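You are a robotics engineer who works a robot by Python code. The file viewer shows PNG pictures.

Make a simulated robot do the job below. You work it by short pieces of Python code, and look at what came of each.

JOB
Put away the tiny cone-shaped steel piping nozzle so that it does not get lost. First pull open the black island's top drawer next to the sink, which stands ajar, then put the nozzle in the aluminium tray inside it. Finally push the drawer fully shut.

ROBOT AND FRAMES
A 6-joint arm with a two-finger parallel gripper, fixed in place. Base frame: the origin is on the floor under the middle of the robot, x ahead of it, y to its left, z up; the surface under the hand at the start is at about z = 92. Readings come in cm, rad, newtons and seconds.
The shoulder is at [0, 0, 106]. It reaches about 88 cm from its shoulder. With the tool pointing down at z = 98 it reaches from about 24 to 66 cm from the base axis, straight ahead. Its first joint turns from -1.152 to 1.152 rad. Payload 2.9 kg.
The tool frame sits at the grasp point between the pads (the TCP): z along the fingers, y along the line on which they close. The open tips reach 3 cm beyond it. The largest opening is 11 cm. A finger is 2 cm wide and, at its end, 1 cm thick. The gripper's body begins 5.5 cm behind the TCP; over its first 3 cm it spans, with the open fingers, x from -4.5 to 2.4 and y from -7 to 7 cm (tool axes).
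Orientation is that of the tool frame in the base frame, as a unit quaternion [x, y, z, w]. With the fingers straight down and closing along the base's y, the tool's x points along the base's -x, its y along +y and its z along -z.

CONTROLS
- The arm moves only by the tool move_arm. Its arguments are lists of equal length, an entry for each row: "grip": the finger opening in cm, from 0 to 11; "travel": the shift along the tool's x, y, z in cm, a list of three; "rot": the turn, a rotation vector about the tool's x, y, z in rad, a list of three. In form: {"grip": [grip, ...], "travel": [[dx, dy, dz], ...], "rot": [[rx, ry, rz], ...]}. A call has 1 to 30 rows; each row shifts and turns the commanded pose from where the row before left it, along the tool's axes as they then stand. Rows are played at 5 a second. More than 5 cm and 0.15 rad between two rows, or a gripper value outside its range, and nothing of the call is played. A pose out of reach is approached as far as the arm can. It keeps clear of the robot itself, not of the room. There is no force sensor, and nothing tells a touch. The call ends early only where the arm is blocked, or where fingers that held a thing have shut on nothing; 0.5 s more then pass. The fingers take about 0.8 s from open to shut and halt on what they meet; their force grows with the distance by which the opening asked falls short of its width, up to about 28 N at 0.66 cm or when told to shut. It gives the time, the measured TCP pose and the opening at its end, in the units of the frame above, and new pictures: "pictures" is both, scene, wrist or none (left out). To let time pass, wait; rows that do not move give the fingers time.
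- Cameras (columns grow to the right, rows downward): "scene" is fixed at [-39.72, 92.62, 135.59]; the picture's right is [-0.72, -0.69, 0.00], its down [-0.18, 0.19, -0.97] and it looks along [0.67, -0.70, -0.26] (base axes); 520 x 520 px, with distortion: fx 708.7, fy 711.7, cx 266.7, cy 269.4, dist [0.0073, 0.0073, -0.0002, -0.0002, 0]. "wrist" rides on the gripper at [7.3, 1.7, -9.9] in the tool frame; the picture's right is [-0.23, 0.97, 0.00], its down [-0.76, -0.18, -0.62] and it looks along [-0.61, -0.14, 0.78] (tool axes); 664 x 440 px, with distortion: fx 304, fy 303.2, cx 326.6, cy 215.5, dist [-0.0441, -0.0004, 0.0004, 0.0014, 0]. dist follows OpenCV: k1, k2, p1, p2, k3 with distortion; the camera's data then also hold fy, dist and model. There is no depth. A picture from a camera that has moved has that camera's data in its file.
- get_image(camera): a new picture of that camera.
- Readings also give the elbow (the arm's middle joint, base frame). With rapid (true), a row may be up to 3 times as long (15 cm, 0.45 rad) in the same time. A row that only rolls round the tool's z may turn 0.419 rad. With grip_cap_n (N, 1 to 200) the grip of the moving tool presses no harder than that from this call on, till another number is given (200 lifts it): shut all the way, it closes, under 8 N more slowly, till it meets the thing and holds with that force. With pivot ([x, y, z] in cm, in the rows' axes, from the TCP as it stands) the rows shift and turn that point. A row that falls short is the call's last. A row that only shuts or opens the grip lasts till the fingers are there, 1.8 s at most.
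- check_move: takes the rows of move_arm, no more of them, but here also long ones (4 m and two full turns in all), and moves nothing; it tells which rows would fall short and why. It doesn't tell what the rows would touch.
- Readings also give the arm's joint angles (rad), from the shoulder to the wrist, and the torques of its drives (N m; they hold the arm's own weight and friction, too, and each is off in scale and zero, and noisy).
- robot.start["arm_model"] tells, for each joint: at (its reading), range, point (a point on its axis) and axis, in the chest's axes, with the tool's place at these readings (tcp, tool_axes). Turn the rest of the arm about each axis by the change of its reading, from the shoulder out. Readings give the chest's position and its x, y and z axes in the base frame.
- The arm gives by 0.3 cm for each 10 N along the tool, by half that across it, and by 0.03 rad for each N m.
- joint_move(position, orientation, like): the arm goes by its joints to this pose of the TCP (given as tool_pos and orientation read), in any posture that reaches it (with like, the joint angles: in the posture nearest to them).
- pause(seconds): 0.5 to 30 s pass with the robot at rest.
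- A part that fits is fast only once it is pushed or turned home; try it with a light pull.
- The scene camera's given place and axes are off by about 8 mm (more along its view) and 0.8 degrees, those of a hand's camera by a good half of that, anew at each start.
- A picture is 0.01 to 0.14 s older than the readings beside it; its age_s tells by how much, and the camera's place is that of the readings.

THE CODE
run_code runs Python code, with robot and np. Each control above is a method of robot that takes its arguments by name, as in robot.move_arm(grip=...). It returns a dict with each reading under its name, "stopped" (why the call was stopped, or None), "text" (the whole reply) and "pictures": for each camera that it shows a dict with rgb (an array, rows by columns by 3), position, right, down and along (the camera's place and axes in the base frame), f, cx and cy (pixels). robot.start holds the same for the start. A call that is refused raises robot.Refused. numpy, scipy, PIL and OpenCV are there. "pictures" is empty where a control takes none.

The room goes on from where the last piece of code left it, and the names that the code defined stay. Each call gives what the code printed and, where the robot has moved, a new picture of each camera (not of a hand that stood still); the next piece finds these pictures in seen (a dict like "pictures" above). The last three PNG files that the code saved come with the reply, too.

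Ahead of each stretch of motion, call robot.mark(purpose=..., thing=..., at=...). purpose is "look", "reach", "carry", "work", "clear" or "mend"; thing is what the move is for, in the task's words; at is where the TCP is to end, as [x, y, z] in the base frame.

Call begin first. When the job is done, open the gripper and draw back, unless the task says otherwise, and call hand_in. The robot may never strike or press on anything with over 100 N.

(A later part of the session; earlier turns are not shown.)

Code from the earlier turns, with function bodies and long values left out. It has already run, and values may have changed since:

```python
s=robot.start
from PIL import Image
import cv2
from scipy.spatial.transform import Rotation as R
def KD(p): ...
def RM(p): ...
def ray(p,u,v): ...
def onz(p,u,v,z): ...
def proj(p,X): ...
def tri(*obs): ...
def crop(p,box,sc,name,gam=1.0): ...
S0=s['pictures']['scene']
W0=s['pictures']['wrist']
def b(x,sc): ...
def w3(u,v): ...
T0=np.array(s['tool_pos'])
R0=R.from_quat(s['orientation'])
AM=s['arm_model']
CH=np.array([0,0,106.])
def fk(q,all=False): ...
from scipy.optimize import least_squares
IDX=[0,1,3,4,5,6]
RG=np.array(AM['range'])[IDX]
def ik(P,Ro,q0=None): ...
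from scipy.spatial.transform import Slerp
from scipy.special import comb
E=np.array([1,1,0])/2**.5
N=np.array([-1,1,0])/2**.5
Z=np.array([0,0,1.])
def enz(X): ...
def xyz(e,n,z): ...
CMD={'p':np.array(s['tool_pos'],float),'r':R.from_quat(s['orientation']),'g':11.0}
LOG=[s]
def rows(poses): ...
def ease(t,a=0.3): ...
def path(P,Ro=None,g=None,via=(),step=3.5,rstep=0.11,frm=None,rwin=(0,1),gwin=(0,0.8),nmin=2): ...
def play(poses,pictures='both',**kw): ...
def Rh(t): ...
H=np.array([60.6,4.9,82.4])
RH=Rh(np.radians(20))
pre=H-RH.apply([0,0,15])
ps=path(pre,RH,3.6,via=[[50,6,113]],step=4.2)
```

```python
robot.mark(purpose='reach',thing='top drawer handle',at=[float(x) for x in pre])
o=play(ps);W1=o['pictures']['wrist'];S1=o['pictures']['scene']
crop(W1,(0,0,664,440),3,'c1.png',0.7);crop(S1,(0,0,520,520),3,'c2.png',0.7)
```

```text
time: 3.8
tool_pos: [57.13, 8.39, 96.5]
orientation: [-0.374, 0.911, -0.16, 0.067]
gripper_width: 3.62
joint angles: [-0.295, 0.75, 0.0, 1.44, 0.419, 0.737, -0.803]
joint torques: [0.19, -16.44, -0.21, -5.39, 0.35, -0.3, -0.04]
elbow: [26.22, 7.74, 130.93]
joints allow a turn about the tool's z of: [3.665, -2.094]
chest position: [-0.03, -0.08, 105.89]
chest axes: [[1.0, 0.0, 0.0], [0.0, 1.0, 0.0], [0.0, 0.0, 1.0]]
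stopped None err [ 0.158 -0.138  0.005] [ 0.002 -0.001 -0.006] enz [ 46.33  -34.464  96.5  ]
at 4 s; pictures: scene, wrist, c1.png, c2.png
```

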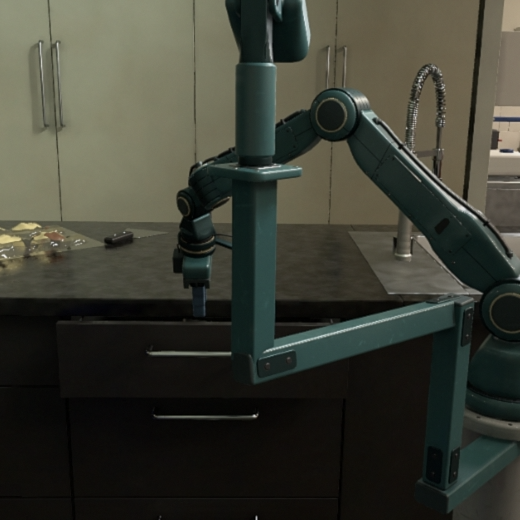

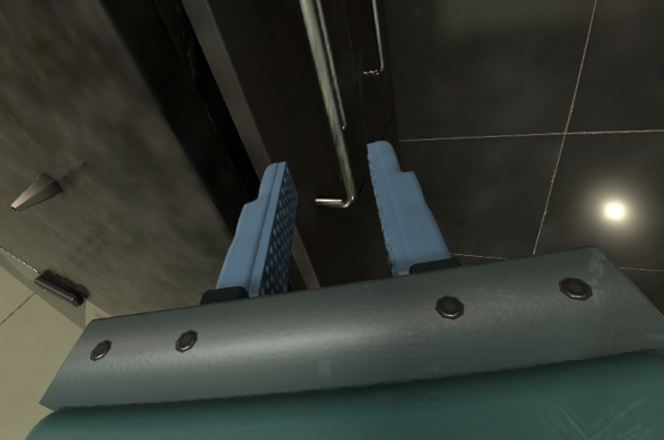

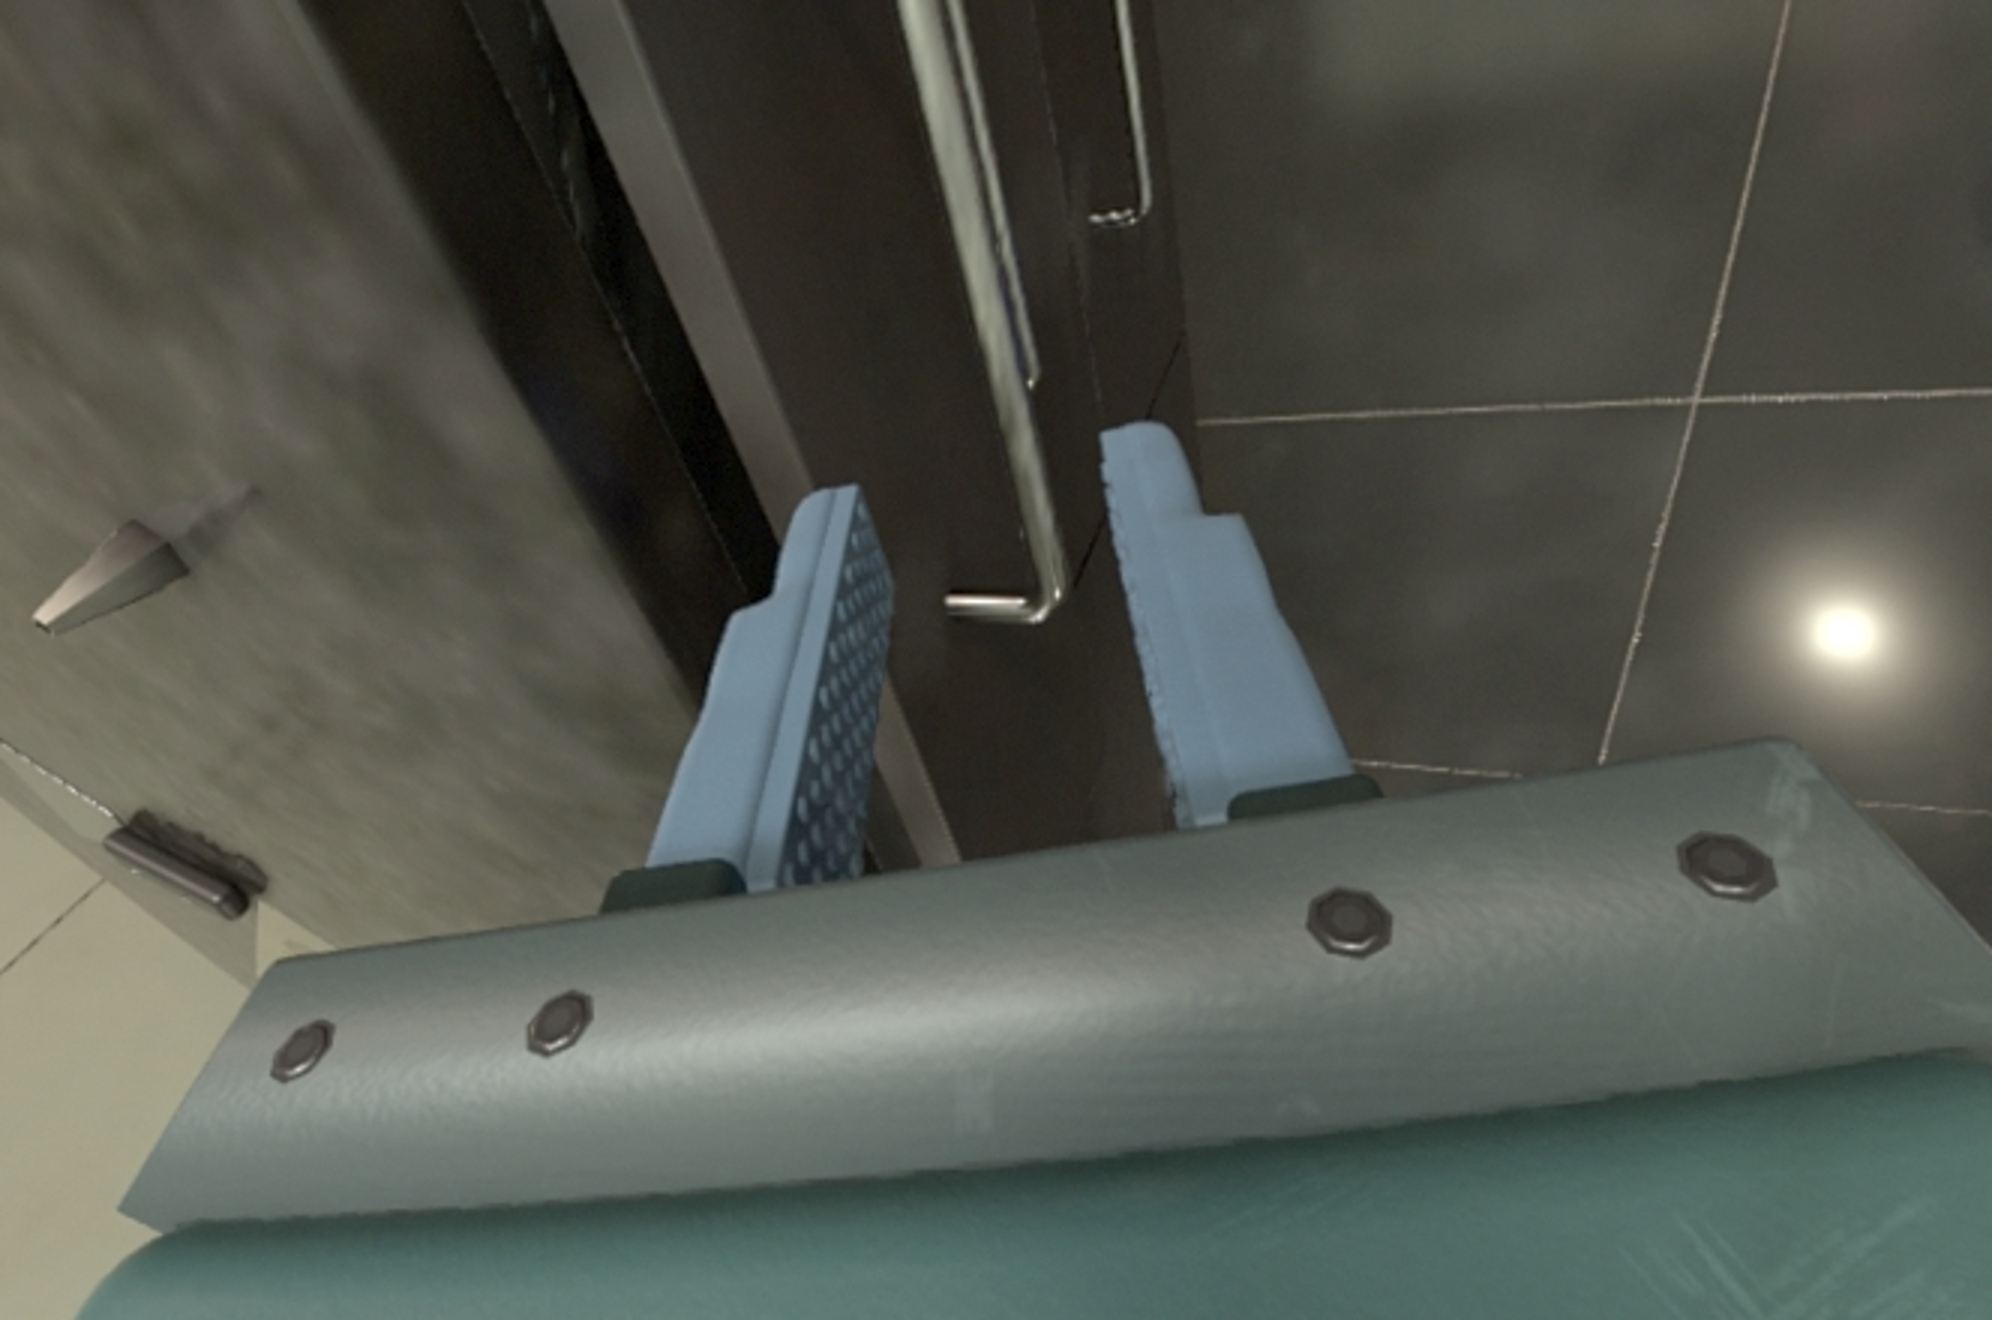

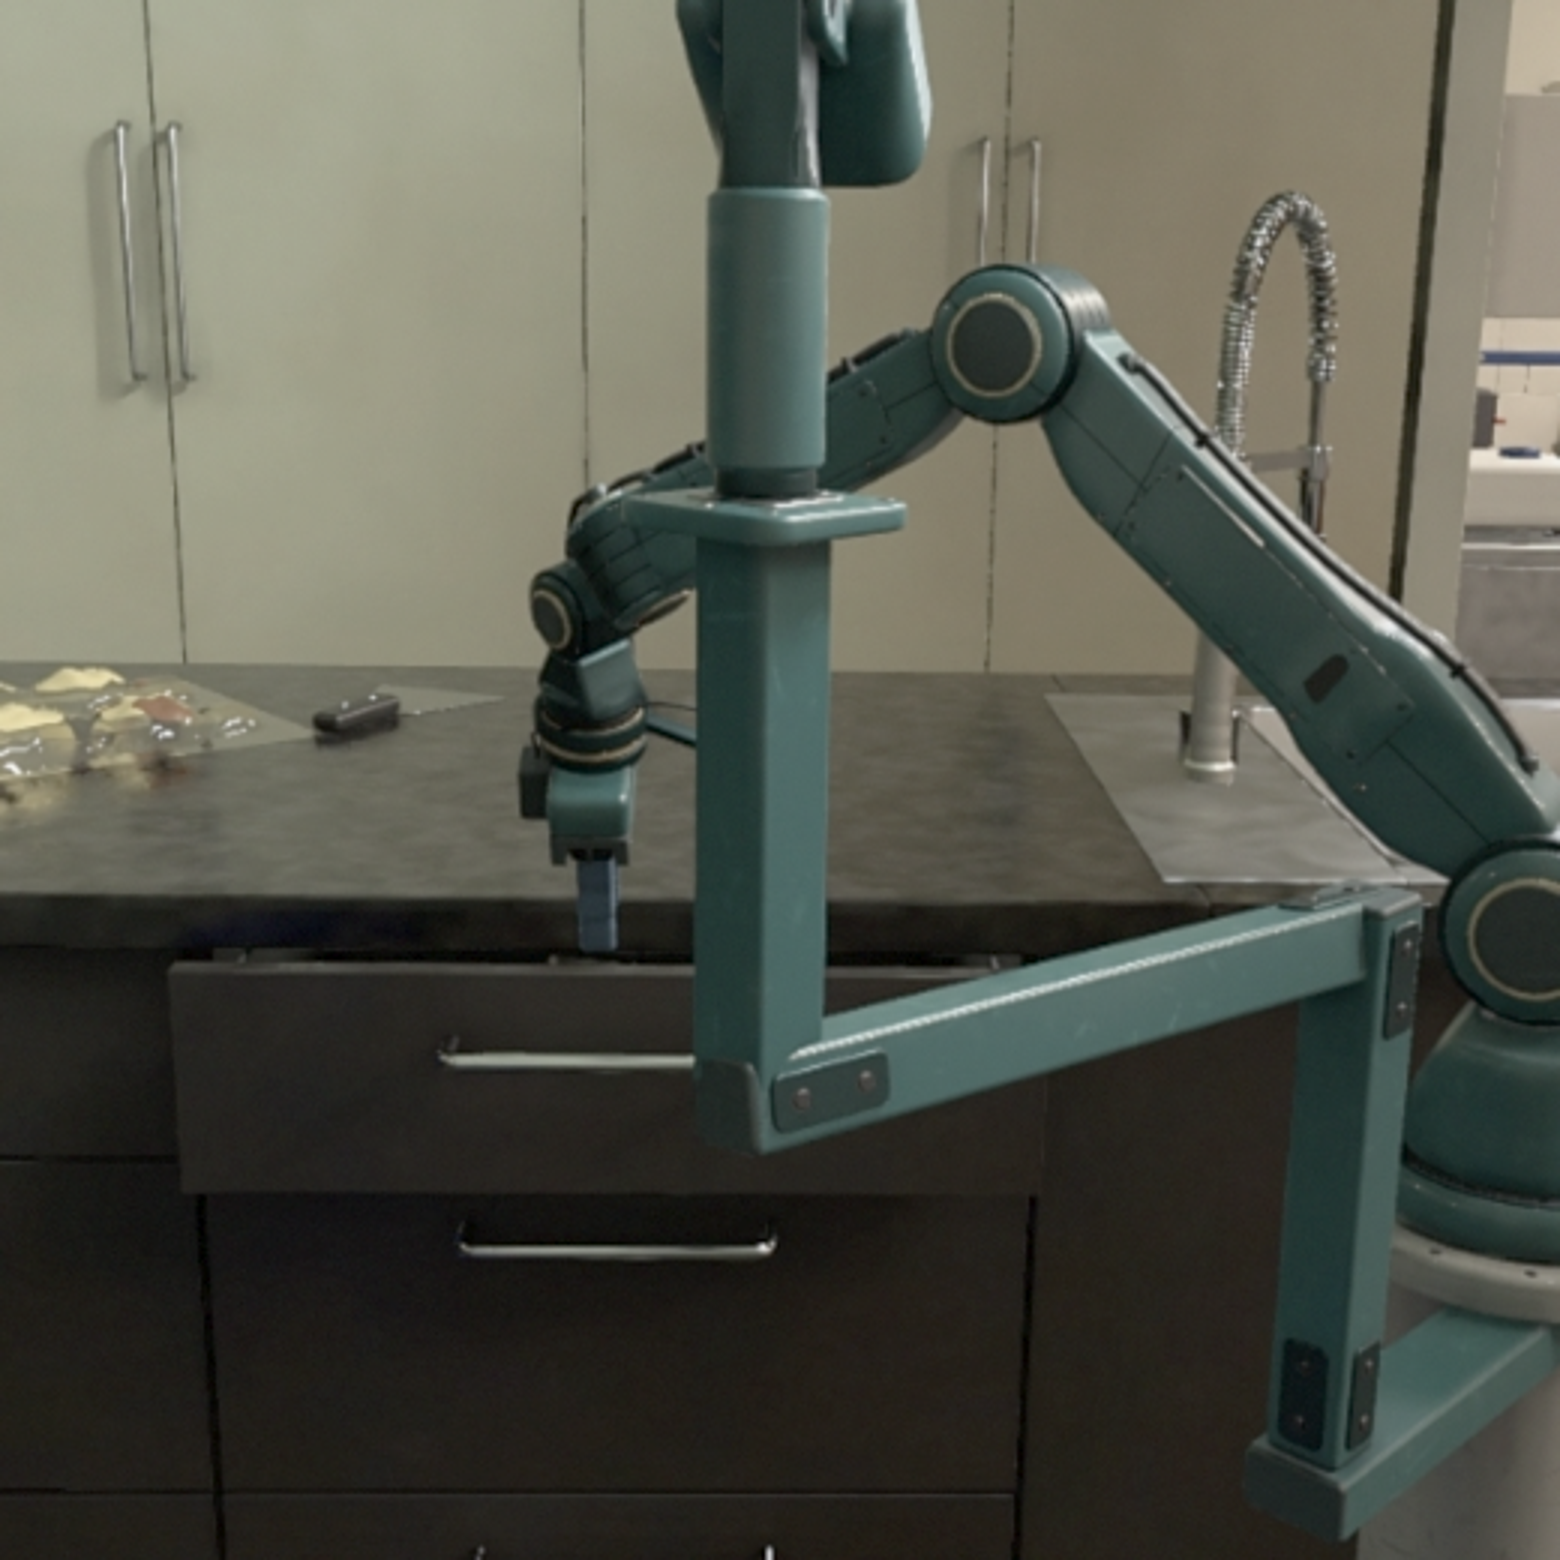

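```python
def toolpose(o): return np.array(o['tool_pos'],float),R.from_quat(o['orientation'])
W0['tool']=toolpose(s);W1['tool']=toolpose(o)
def corr(p,x):
    q=dict(p);M=RM(p);u,_,vt=np.linalg.svd(M);M=u@vt
    M2=M@R.from_rotvec(x[3:6]).as_matrix();q['position']=np.array(p['position'])+M@x[:3]
    q['right'],q['down'],q['along']=M2.T;return q
def px(u,v,sc,ox=0,oy=0): return (ox+b(u,sc),oy+b(v,sc))
PAR={ # name:(init,sigma)
 **{f'w{i}':(0,0.3) for i in range(3)},**{f'w{i}':(0,0.006) for i in range(3,6)},
 's0':(0,.6),'s1':(0,.6),'s2':(0,1.2),**{f's{i}':(0,0.01) for i in range(3,6)},
 'pad':(0.05,.1),'tip':(3,.15),'fw':(1,.1),'yaw':(0,.05),'zc':(92,.5),'nc':(-46,5),'zh':(82.4,5),'nh':(-39.4,5),'nf':(-43,5),'zf':(88,5),'eL':(57.5,5),'eR':(35.3,5),'dL':(76,5),'dR':(16,5),'th':(1.9,.5)}
PTS={};OBS=[];LINES=[]
def addpt(name,*obs,z=None,sig=1.0):
    X,_=tri(*[(p,*uv) for p,uv in obs]) if len(obs)>1 else (onz(obs[0][0],*obs[0][1],92),0)
    for i in range(3): PAR[f'{name}{i}']=(X[i],30)
    f=(lambda v:np.array([v[name+'0'],v[name+'1'],v[name+'2'] if z is None else z(v)]));PTS[name]=f
    for p,uv in obs: OBS.append((p,uv,f,sig,name))
def isl(v,e,n,z): return R.from_rotvec([0,0,v['yaw']]).apply(xyz(e-46,n+40,z))+xyz(46,-40,0)
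def fing(T,g,sx,sy,out=0): return lambda v:T[0]+T[1].apply([sx*v['fw'],sy*(g/2+v['pad']+out),v['tip']])
for p,g,sx,sy,uv in [(W0,11,1,-1,px(528,446,2.5)),(W0,11,-1,-1,px(573,518,2.5)),(W0,11,1,1,w3(562,637)),(W0,11,-1,1,w3(557,825)),(W1,3.62,1,-1,px(858,485,3)),(W1,3.62,-1,-1,px(893,582,3)),(W1,3.62,1,1,px(1100,433,3))]:
    OBS.append((p,uv,fing(p['tool'],g,sx,sy),1.0,'fing'))
OBS.append((S0,px(790,1195,12,320,100),fing(W0['tool'],11,1,-1),.7,'fS'))
OBS.append((S0,px(703,1182,12,320,100),fing(W0['tool'],11,-1,-1),.7,'fS'))
OBS.append((S0,px(328,1263,12,320,100),fing(W0['tool'],11,0,1,.9),.7,'fS'))
OBS.append((S1,px(598,950,3),fing(W1['tool'],3.62,0,1,.9),.7,'fS'))
addpt('sink',(S0,px(1165,881,3)),(W0,px(680,106,2.5)),z=lambda v:v['zc']+.2)
addpt('nb',(S0,px(445,535,14,170,235)),(W1,px(160,548,3)),z=lambda v:v['zc'])
addpt('nt',(S0,px(447,308,14,170,235)),(W1,px(43,626,3)))
hl=lambda v:isl(v,v['eL'],v['nf'],v['zh'])
OBS+= [(W1,px(947,603,3),hl,1,'hroot'),(S0,px(555,280,5,40,290),hl,1.5,'hroot')]
dl=lambda v:isl(v,v['dL'],v['nf'],v['zf'])
OBS+= [(S0,px(82,166,5,40,290),dl,1,'dl'),(W0,w3(1560,1190),dl,1,'dl'),(W0,w3(245,80),lambda v:isl(v,v['dR'],v['nf'],v['zf']),1,'dr')]
def eline(nk,zk): return lambda v:(isl(v,0,nk(v),zk(v)),isl(v,100,nk(v),zk(v)))
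Lc=eline(lambda v:v['nc'],lambda v:v['zc']);Lh=eline(lambda v:v['nh'],lambda v:v['zh']);Lf=eline(lambda v:v['nf'],lambda v:v['zf']);Lb=eline(lambda v:v['nf']-v['th'],lambda v:v['zf'])
for p,uv in [(S0,px(20,42,5,40,290)),(S0,px(940,50,5,40,290)),(S0,px(1680,56,5,40,290)),(W0,w3(5,112)),(W0,w3(655,600)),(W1,px(297,0,3)),(W1,px(685,685,3))]: LINES.append((p,uv,Lc,1,'edge'))
for p,uv in [(S0,px(600,317,5,40,290)),(S0,px(940,320,5,40,290)),(W0,w3(940,428)),(W0,w3(1250,722)),(W1,px(920,5,3)),(W1,px(1043,540,3))]: LINES.append((p,uv,Lh,1,'bar'))
for p,uv in [(S0,px(940,174,5,40,290)),(W0,w3(900,612)),(W1,px(622,0,3)),(W1,px(808,470,3)),(W1,px(960,855,3))]: LINES.append((p,uv,Lf,1,'front'))
for p,uv in [(W0,w3(195,157)),(W0,w3(1515,1222)),(W1,px(544,0,3)),(W1,px(775,535,3))]: LINES.append((p,uv,Lb,1,'back'))
LINES.append((W0,w3(1240,838),lambda v:(isl(v,v['eL'],0,v['zh']),isl(v,v['eL'],-50,v['zh'])),1,'legL'))
LINES.append((W0,w3(800,440),lambda v:(isl(v,v['eR'],0,v['zh']),isl(v,v['eR'],-50,v['zh'])),1,'legR'))
def cc(p,v=None):
    v=v or V;k='w' if p['f']<400 else 's';return corr(p,np.array([v[f'{k}{i}'] for i in range(6)]))
def solve(verbose=True):
    global V
    ks=list(PAR);x0=np.array([PAR[k][0] for k in ks],float);sg=np.array([PAR[k][1] for k in ks],float)
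    def res(y,show=False):
        v=dict(zip(ks,x0+y*sg));r=list(y)
        for p,uv,f,sig,nm in OBS:
            d=(proj(cc(p,v),f(v))[0]-uv);r+=list(d/sig)
            if show and np.abs(d).max()>1.2: print(nm,d)
        for p,uv,f,sig,nm in LINES:
            oo,d=ray(cc(p,v),*uv);A,B=f(v);n=np.cross(A-oo,B-oo);d=d@n/np.linalg.norm(n)*p['f'];r.append(d/sig)
            if show and abs(d)>1.2: print(nm,round(d,2))
        return np.array(r)
    so=least_squares(res,np.zeros(len(ks)),diff_step=None);res(so.x,True)
    sd=np.sqrt(np.diag(np.linalg.inv(so.jac.T@so.jac)))*sg;V=dict(zip(ks,x0+so.x*sg))
    if verbose: print('cost',so.cost,', '.join(f'{k}={V[k]:.3f}±{d:.3f}' for k,d in zip(ks,sd)))
solve()
crop(W1,(0,150,100,230),14,'c1.png',0.7)
```

```text
fing [2.644 1.018]
fing [0.682 1.876]
fing [0.662 1.449]
fing [-1.507 -1.752]
fing [-1.797 -1.892]
fing [-1.502 -1.398]
cost 21.43375298099894 w0=-0.258±0.048, w1=-0.046±0.099, w2=0.388±0.136, w3=-0.003±0.004, w4=0.004±0.003, w5=0.001±0.002, s0=0.148±0.504, s1=-0.028±0.496, s2=0.217±0.464, s3=0.003±0.003, s4=0.005±0.004, s5=-0.016±0.002, pad=0.071±0.031, tip=2.936±0.126, fw=0.926±0.021, yaw=0.001±0.003, zc=91.976±0.154, nc=-46.275±0.144, zh=82.892±0.193, nh=-39.380±0.117, nf=-43.363±0.126, zf=87.558±0.170, eL=56.992±0.195, eR=34.810±0.232, dL=75.953±0.292, dR=16.243±0.123, th=1.800±0.079, sink0=41.308±0.113, sink1=-30.901±0.113, sink2=91.141±30.000, nb0=81.129±0.437, nb1=-12.996±0.305, nb2=89.688±30.000, nt0=80.787±1.432, nt1=-12.766±0.942, nt2=96.121±0.436
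at 4 s; pictures: c1.png
```

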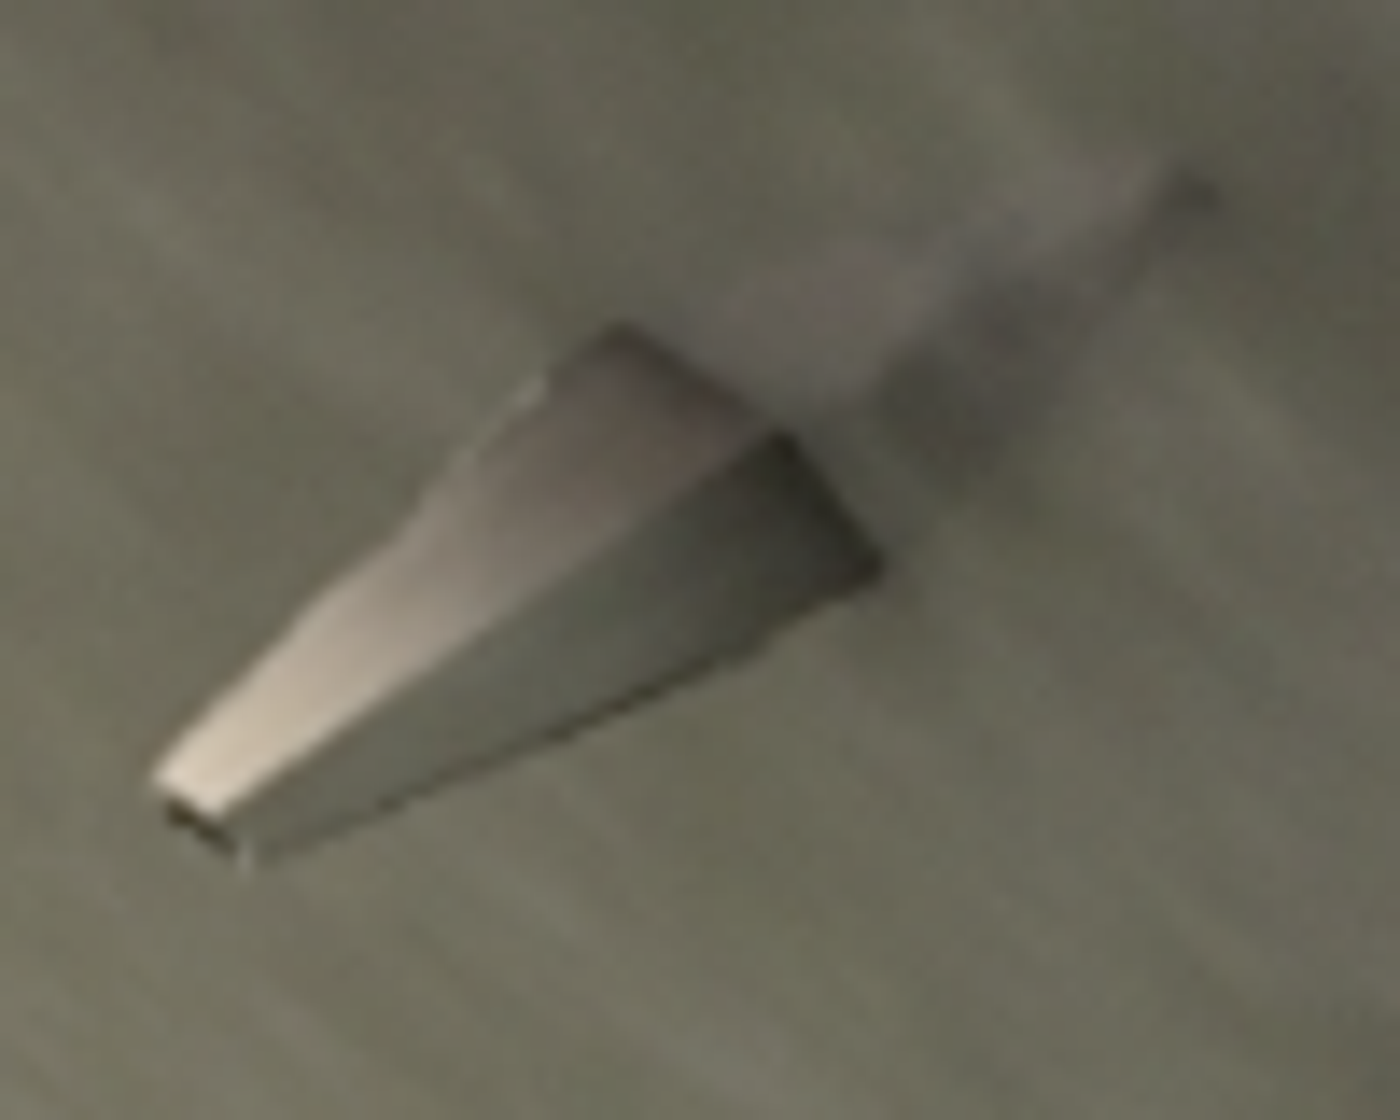

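```python
H=xyz(46.1,-39.38,82.9)
G=H-RH.apply([0,0,1.4])
robot.mark(purpose='reach',thing='top drawer handle',at=[float(x) for x in G])
o=play(path(G,RH,3.6,step=2.8));W2=o['pictures']['wrist'];S2=o['pictures']['scene'];W2['tool']=toolpose(o)
a=(255*(W2['rgb']/255.)**.7).astype(np.uint8);a=cv2.resize(a,None,fx=3,fy=3,interpolation=cv2.INTER_CUBIC)
for u,v in proj(cc(W2),[xyz(e,-39.38,82.9) for e in np.arange(40,57.1,1)]): cv2.circle(a,(int((u+.5)*3),int((v+.5)*3)),3,(255,0,0),-1)
Image.fromarray(a).save('c1.png')
```

```text
time: 5.5
tool_pos: [60.29, 5.12, 84.28]
orientation: [-0.374, 0.911, -0.161, 0.067]
gripper_width: 3.62
joint angles: [-0.215, 1.005, 0.0, 1.36, 0.344, 0.555, -0.78]
joint torques: [0.03, -17.56, -0.38, -5.27, 0.44, -0.31, -0.02]
elbow: [31.77, 6.96, 123.37]
joints allow a turn about the tool's z of: [3.665, -2.094]
chest position: [-0.03, -0.08, 105.89]
chest axes: [[1.0, 0.0, 0.0], [0.0, 1.0, 0.0], [0.0, 0.0, 1.0]]
stopped None err [0.185 0.03  0.064] [ 0.    -0.002 -0.006] enz [ 46.252 -39.011  84.28 ]
at 6 s; pictures: scene, wrist, c1.png
```

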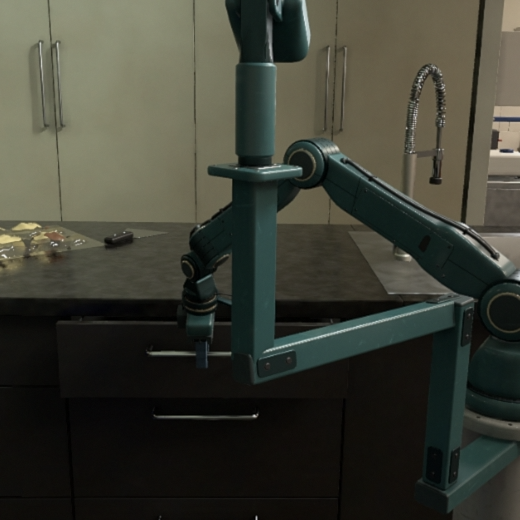

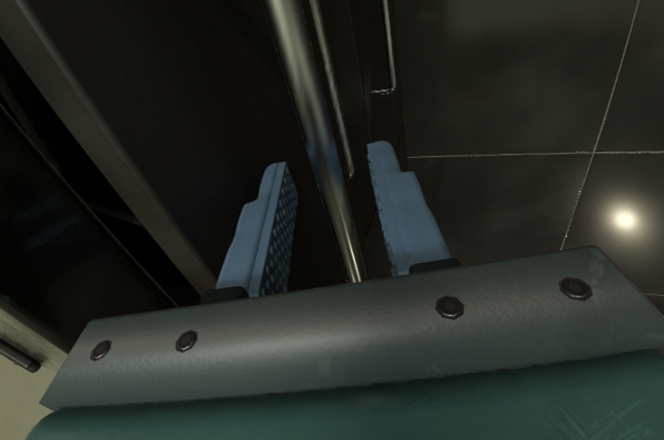

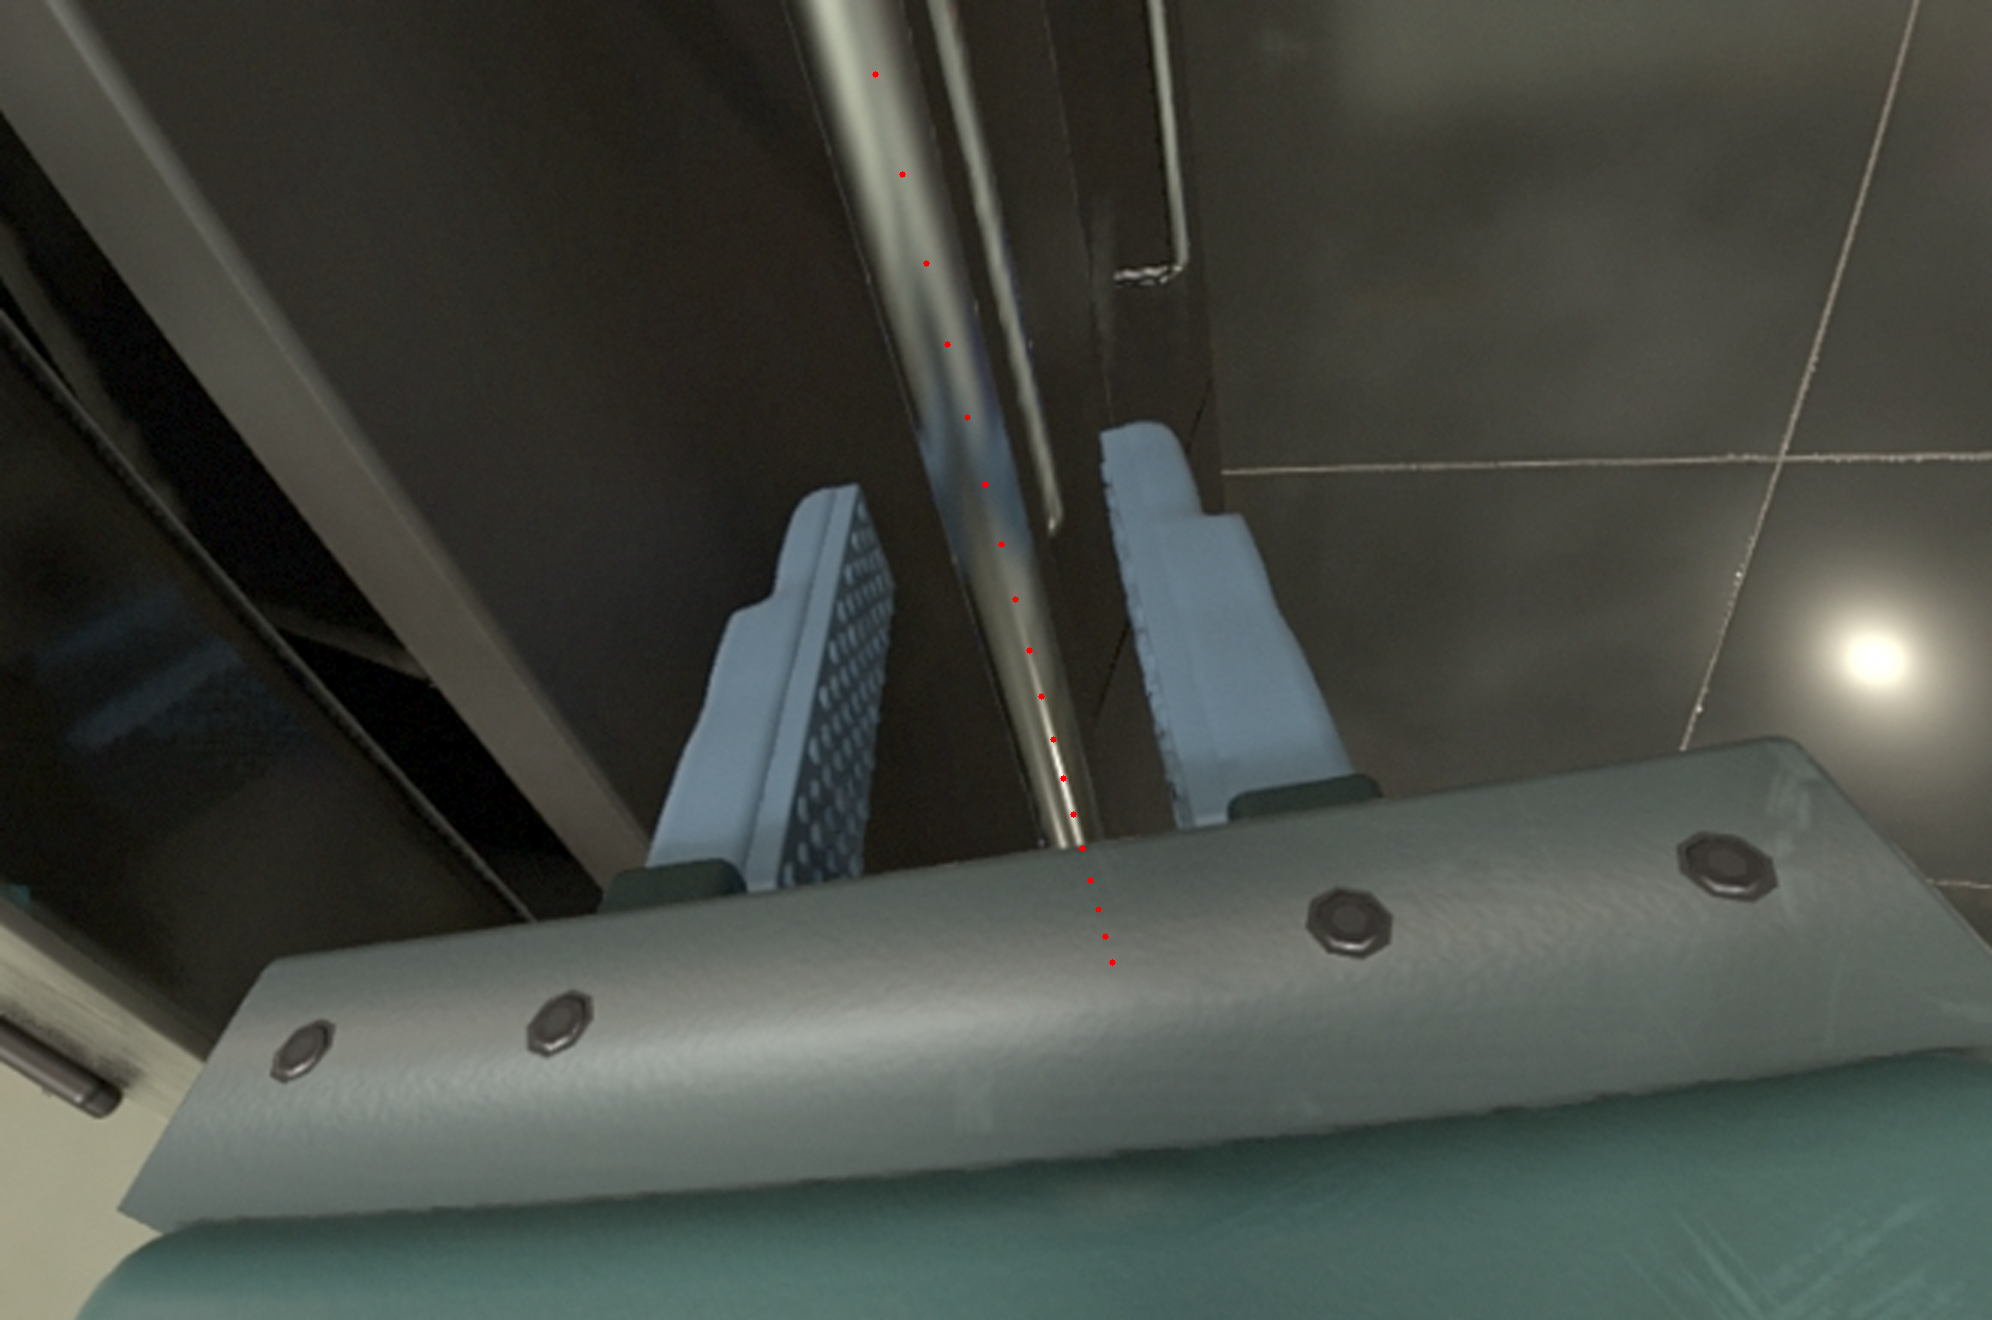

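```python
G2=G+23*N
robot.mark(purpose='reach',thing='top drawer handle',at=[float(x) for x in G])
o=play([(G,RH,0.0)],pictures='none')
if 0.7<o['gripper_width']<1.7:
    ps=path(G2,RH,0.0,step=1.8)
    ck=robot.check_move(**rows(ps))['text'];print(len(ps),ck)
    if 'every row' in ck:
        robot.mark(purpose='work',thing='top drawer',at=[float(x) for x in G2])
        o=play(ps);W3=o['pictures']['wrist'];S3=o['pictures']['scene'];W3['tool']=toolpose(o)
        crop(W3,(0,0,664,440),3,'c1.png',0.7);crop(S3,(0,230,400,500),5,'c2.png',0.6)
```

```text
time: 6.3
tool_pos: [60.31, 5.1, 84.33]
orientation: [-0.377, 0.91, -0.16, 0.067]
gripper_width: 1.16
joint angles: [-0.215, 1.004, 0.0, 1.36, 0.344, 0.557, -0.785]
joint torques: [0.11, -18.24, -0.24, -4.75, 0.41, -0.09, 0.04]
elbow: [32.05, 6.96, 123.29]
joints allow a turn about the tool's z of: [3.665, -2.094]
chest position: [-0.03, -0.08, 105.89]
chest axes: [[1.0, 0.0, 0.0], [0.0, 1.0, 0.0], [0.0, 0.0, 1.0]]
stopped None err [0.205 0.01  0.114] [ 0.001 -0.001  0.   ] enz [ 46.252 -39.039  84.33 ]
19 every row is in reach
time: 10.3
tool_pos: [44.04, 21.44, 84.39]
orientation: [-0.376, 0.91, -0.162, 0.068]
gripper_width: 1.17
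joint angles: [-0.641, 0.834, 0.0, 1.784, 0.386, 0.438, -0.325]
joint torques: [-0.8, -14.26, 0.05, -2.84, -0.11, 0.31, 0.12]
elbow: [23.23, 17.28, 128.52]
joints allow a turn about the tool's z of: [3.316, -2.618]
chest position: [-0.03, -0.08, 105.89]
chest axes: [[1.0, 0.0, 0.0], [0.0, 1.0, 0.0], [0.0, 0.0, 1.0]]
stopped None err [0.199 0.086 0.174] [-0.002 -0.004 -0.001] enz [ 46.301 -15.981  84.39 ]
at 10 s; pictures: scene, wrist, c1.png, c2.png
```

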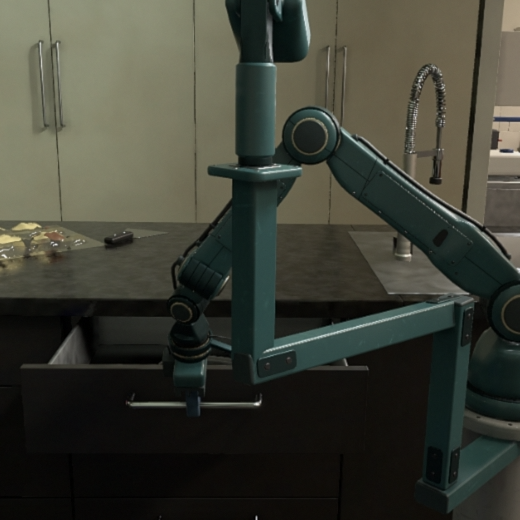

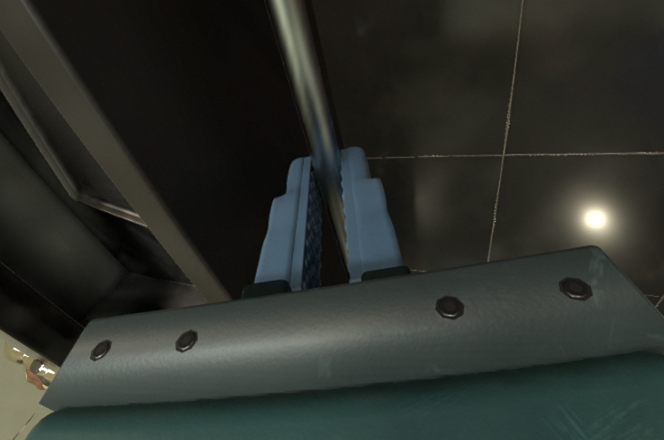

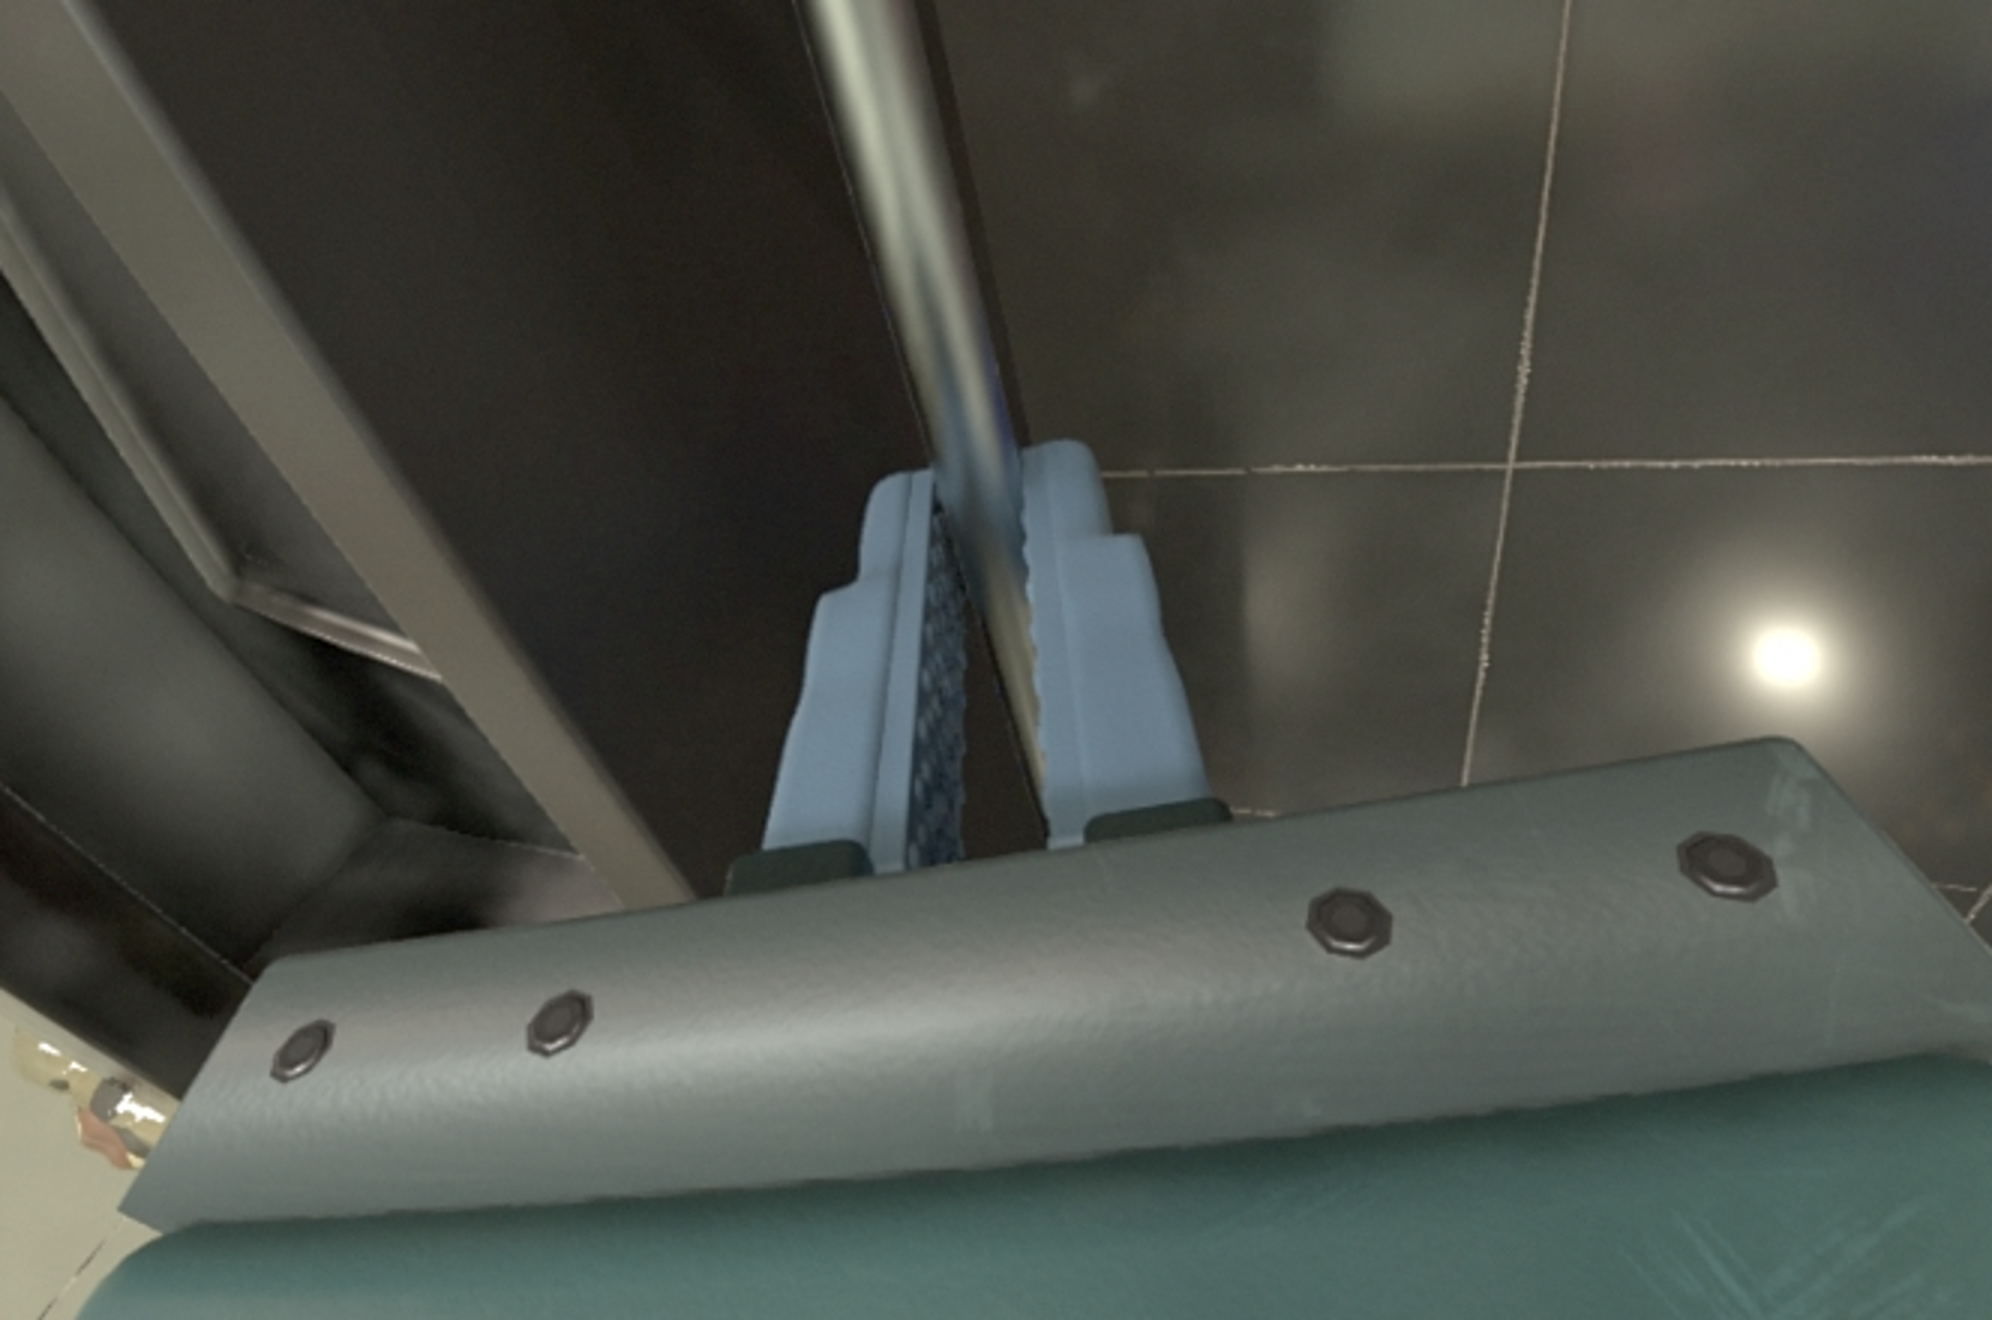

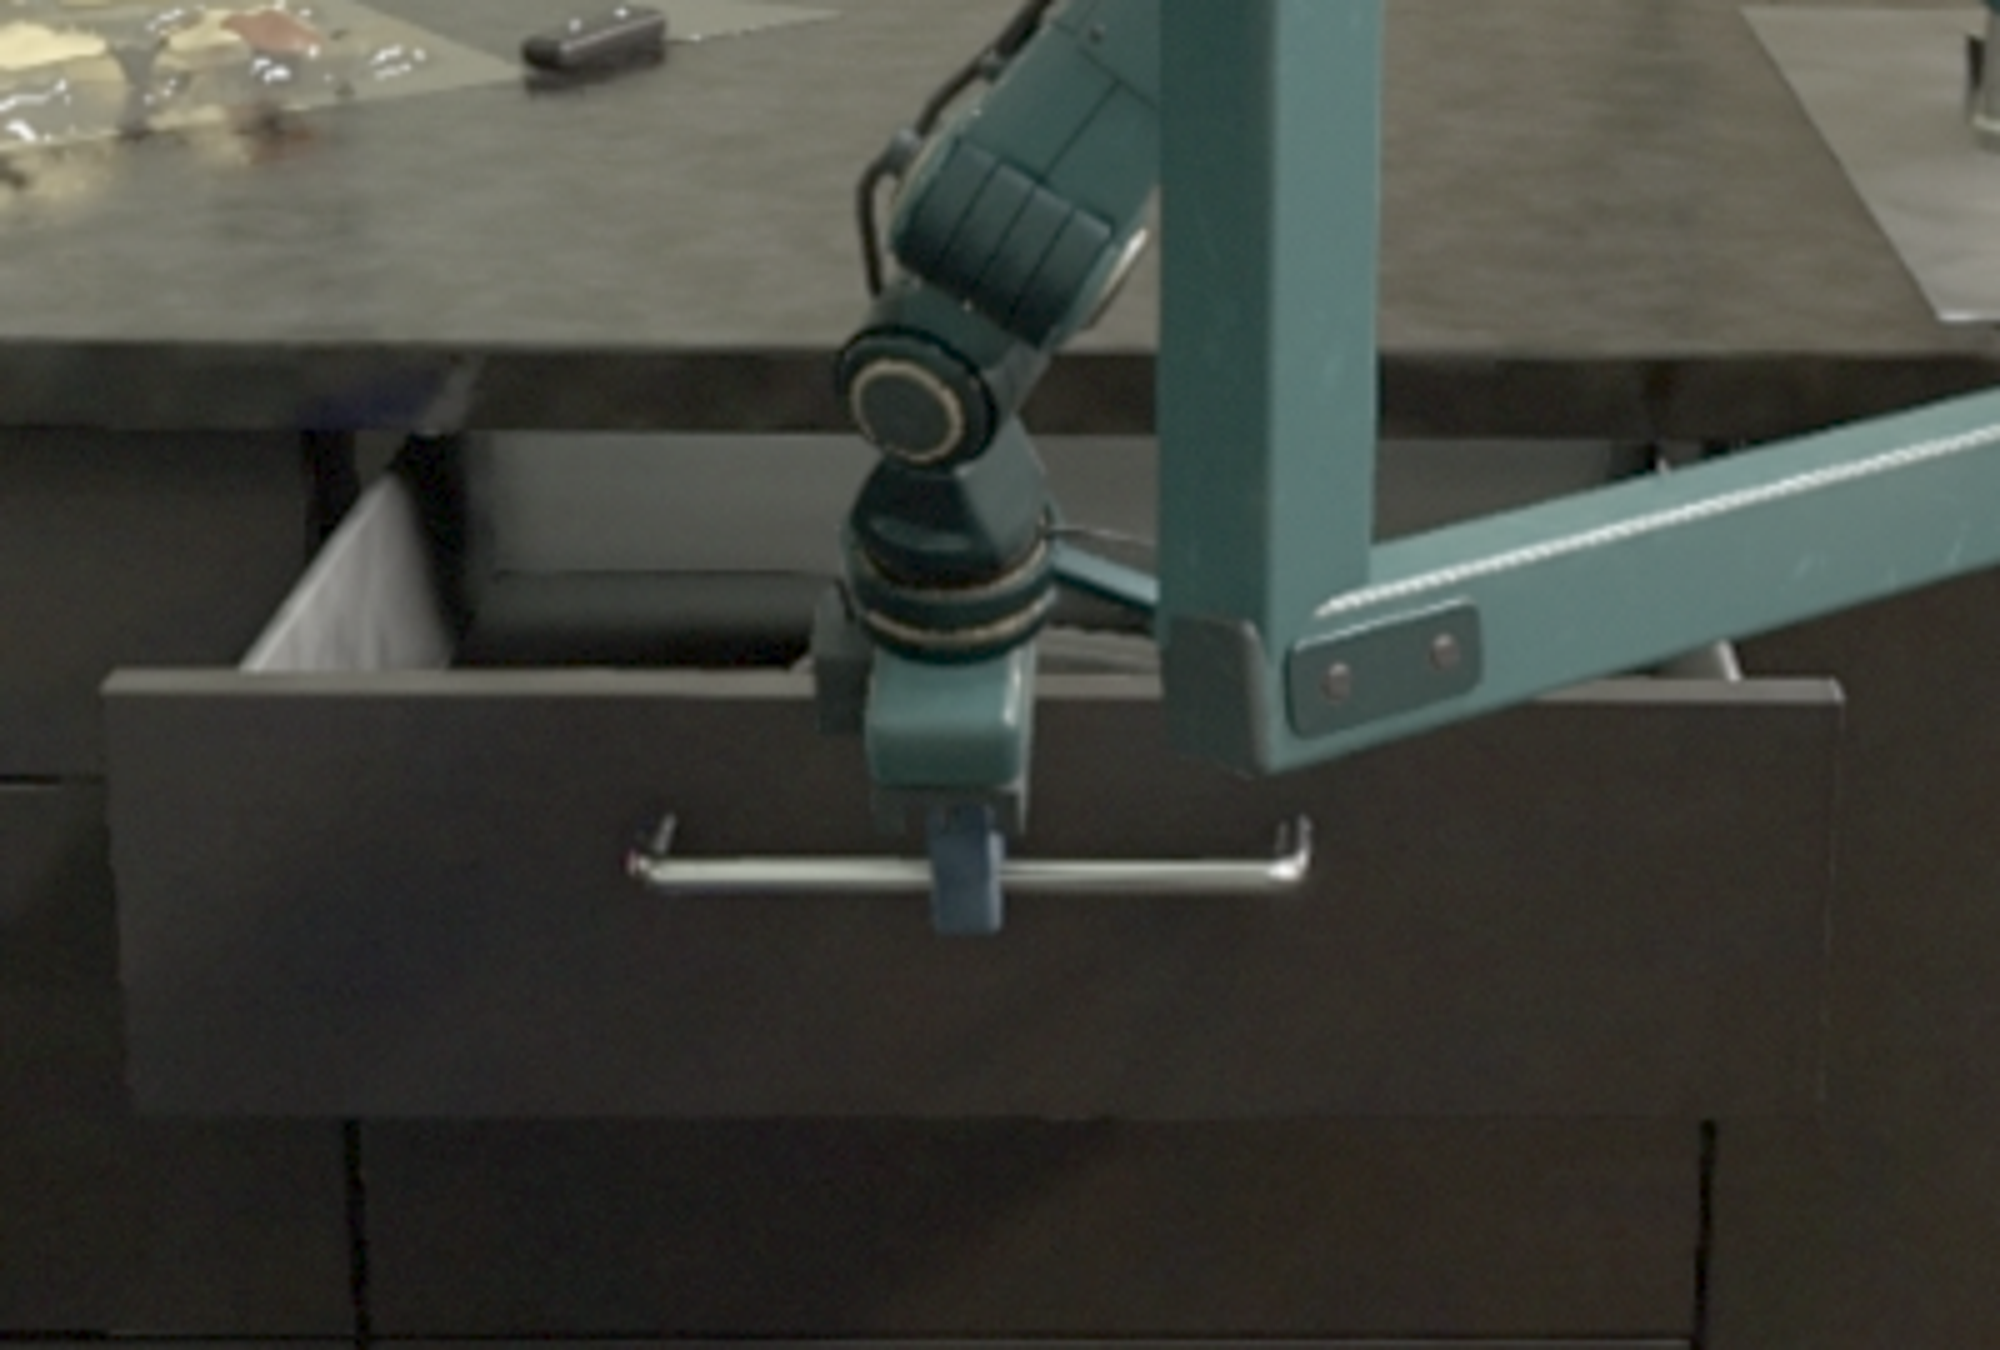

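```python
w,sc=cc(W3),cc(S3)
for z in (74,75,76,77,78,79,80,81):
    print(z,'floor corner W',enz(onz(w,*px(385,820,3),z))[:2],enz(onz(w,*px(0,395,3),z))[:2],'S',enz(onz(sc,*px(520,571,5,0,230),z))[:2],'| tray corner W',enz(onz(w,*px(228,598,3),z))[:2],enz(onz(w,*px(0,265,3),z))[:2],enz(onz(w,*px(440,680,3),z))[:2],'S',enz(onz(sc,*px(1100,628,5,0,230),z))[:2],enz(onz(sc,*px(795,668,5,0,230),z))[:2])
crop(S3,(130,320,260,385),12,'c2.png',0.5)
```

```text
74 floor corner W [ 73.53  -67.957] [ 44.011 -67.676] S [ 71.759 -67.387] | tray corner W [ 55.499 -62.809] [ 39.369 -58.749] [ 59.9   -50.489] S [ 43.676 -60.65 ] [ 57.142 -55.593]
75 floor corner W [ 71.708 -64.959] [ 43.754 -64.693] S [ 71.198 -64.776] | tray corner W [ 54.633 -60.083] [ 39.358 -56.239] [ 58.801 -48.417] S [ 43.571 -58.148] [ 56.819 -53.173]
76 floor corner W [ 69.887 -61.961] [ 43.498 -61.709] S [ 70.638 -62.165] | tray corner W [ 53.767 -57.358] [ 39.348 -53.729] [ 57.702 -46.345] S [ 43.467 -55.646] [ 56.496 -50.753]
77 floor corner W [ 68.065 -58.962] [ 43.241 -58.726] S [ 70.077 -59.554] | tray corner W [ 52.901 -54.633] [ 39.337 -51.218] [ 56.602 -44.272] S [ 43.363 -53.144] [ 56.173 -48.334]
78 floor corner W [ 66.243 -55.964] [ 42.984 -55.742] S [ 69.517 -56.942] | tray corner W [ 52.035 -51.907] [ 39.326 -48.708] [ 55.503 -42.2  ] S [ 43.258 -50.643] [ 55.85  -45.914]
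79 floor corner W [ 64.421 -52.966] [ 42.727 -52.759] S [ 68.956 -54.331] | tray corner W [ 51.17  -49.182] [ 39.316 -46.198] [ 54.404 -40.128] S [ 43.154 -48.141] [ 55.527 -43.494]
80 floor corner W [ 62.599 -49.967] [ 42.47  -49.775] S [ 68.396 -51.72 ] | tray corner W [ 50.304 -46.457] [ 39.305 -43.688] [ 53.305 -38.056] S [ 43.05  -45.639] [ 55.204 -41.075]
81 floor corner W [ 60.777 -46.969] [ 42.214 -46.792] S [ 67.835 -49.109] | tray corner W [ 49.438 -43.731] [ 39.294 -41.178] [ 52.206 -35.984] S [ 42.946 -43.137] [ 54.881 -38.655]
at 10 s; pictures: c2.png
```

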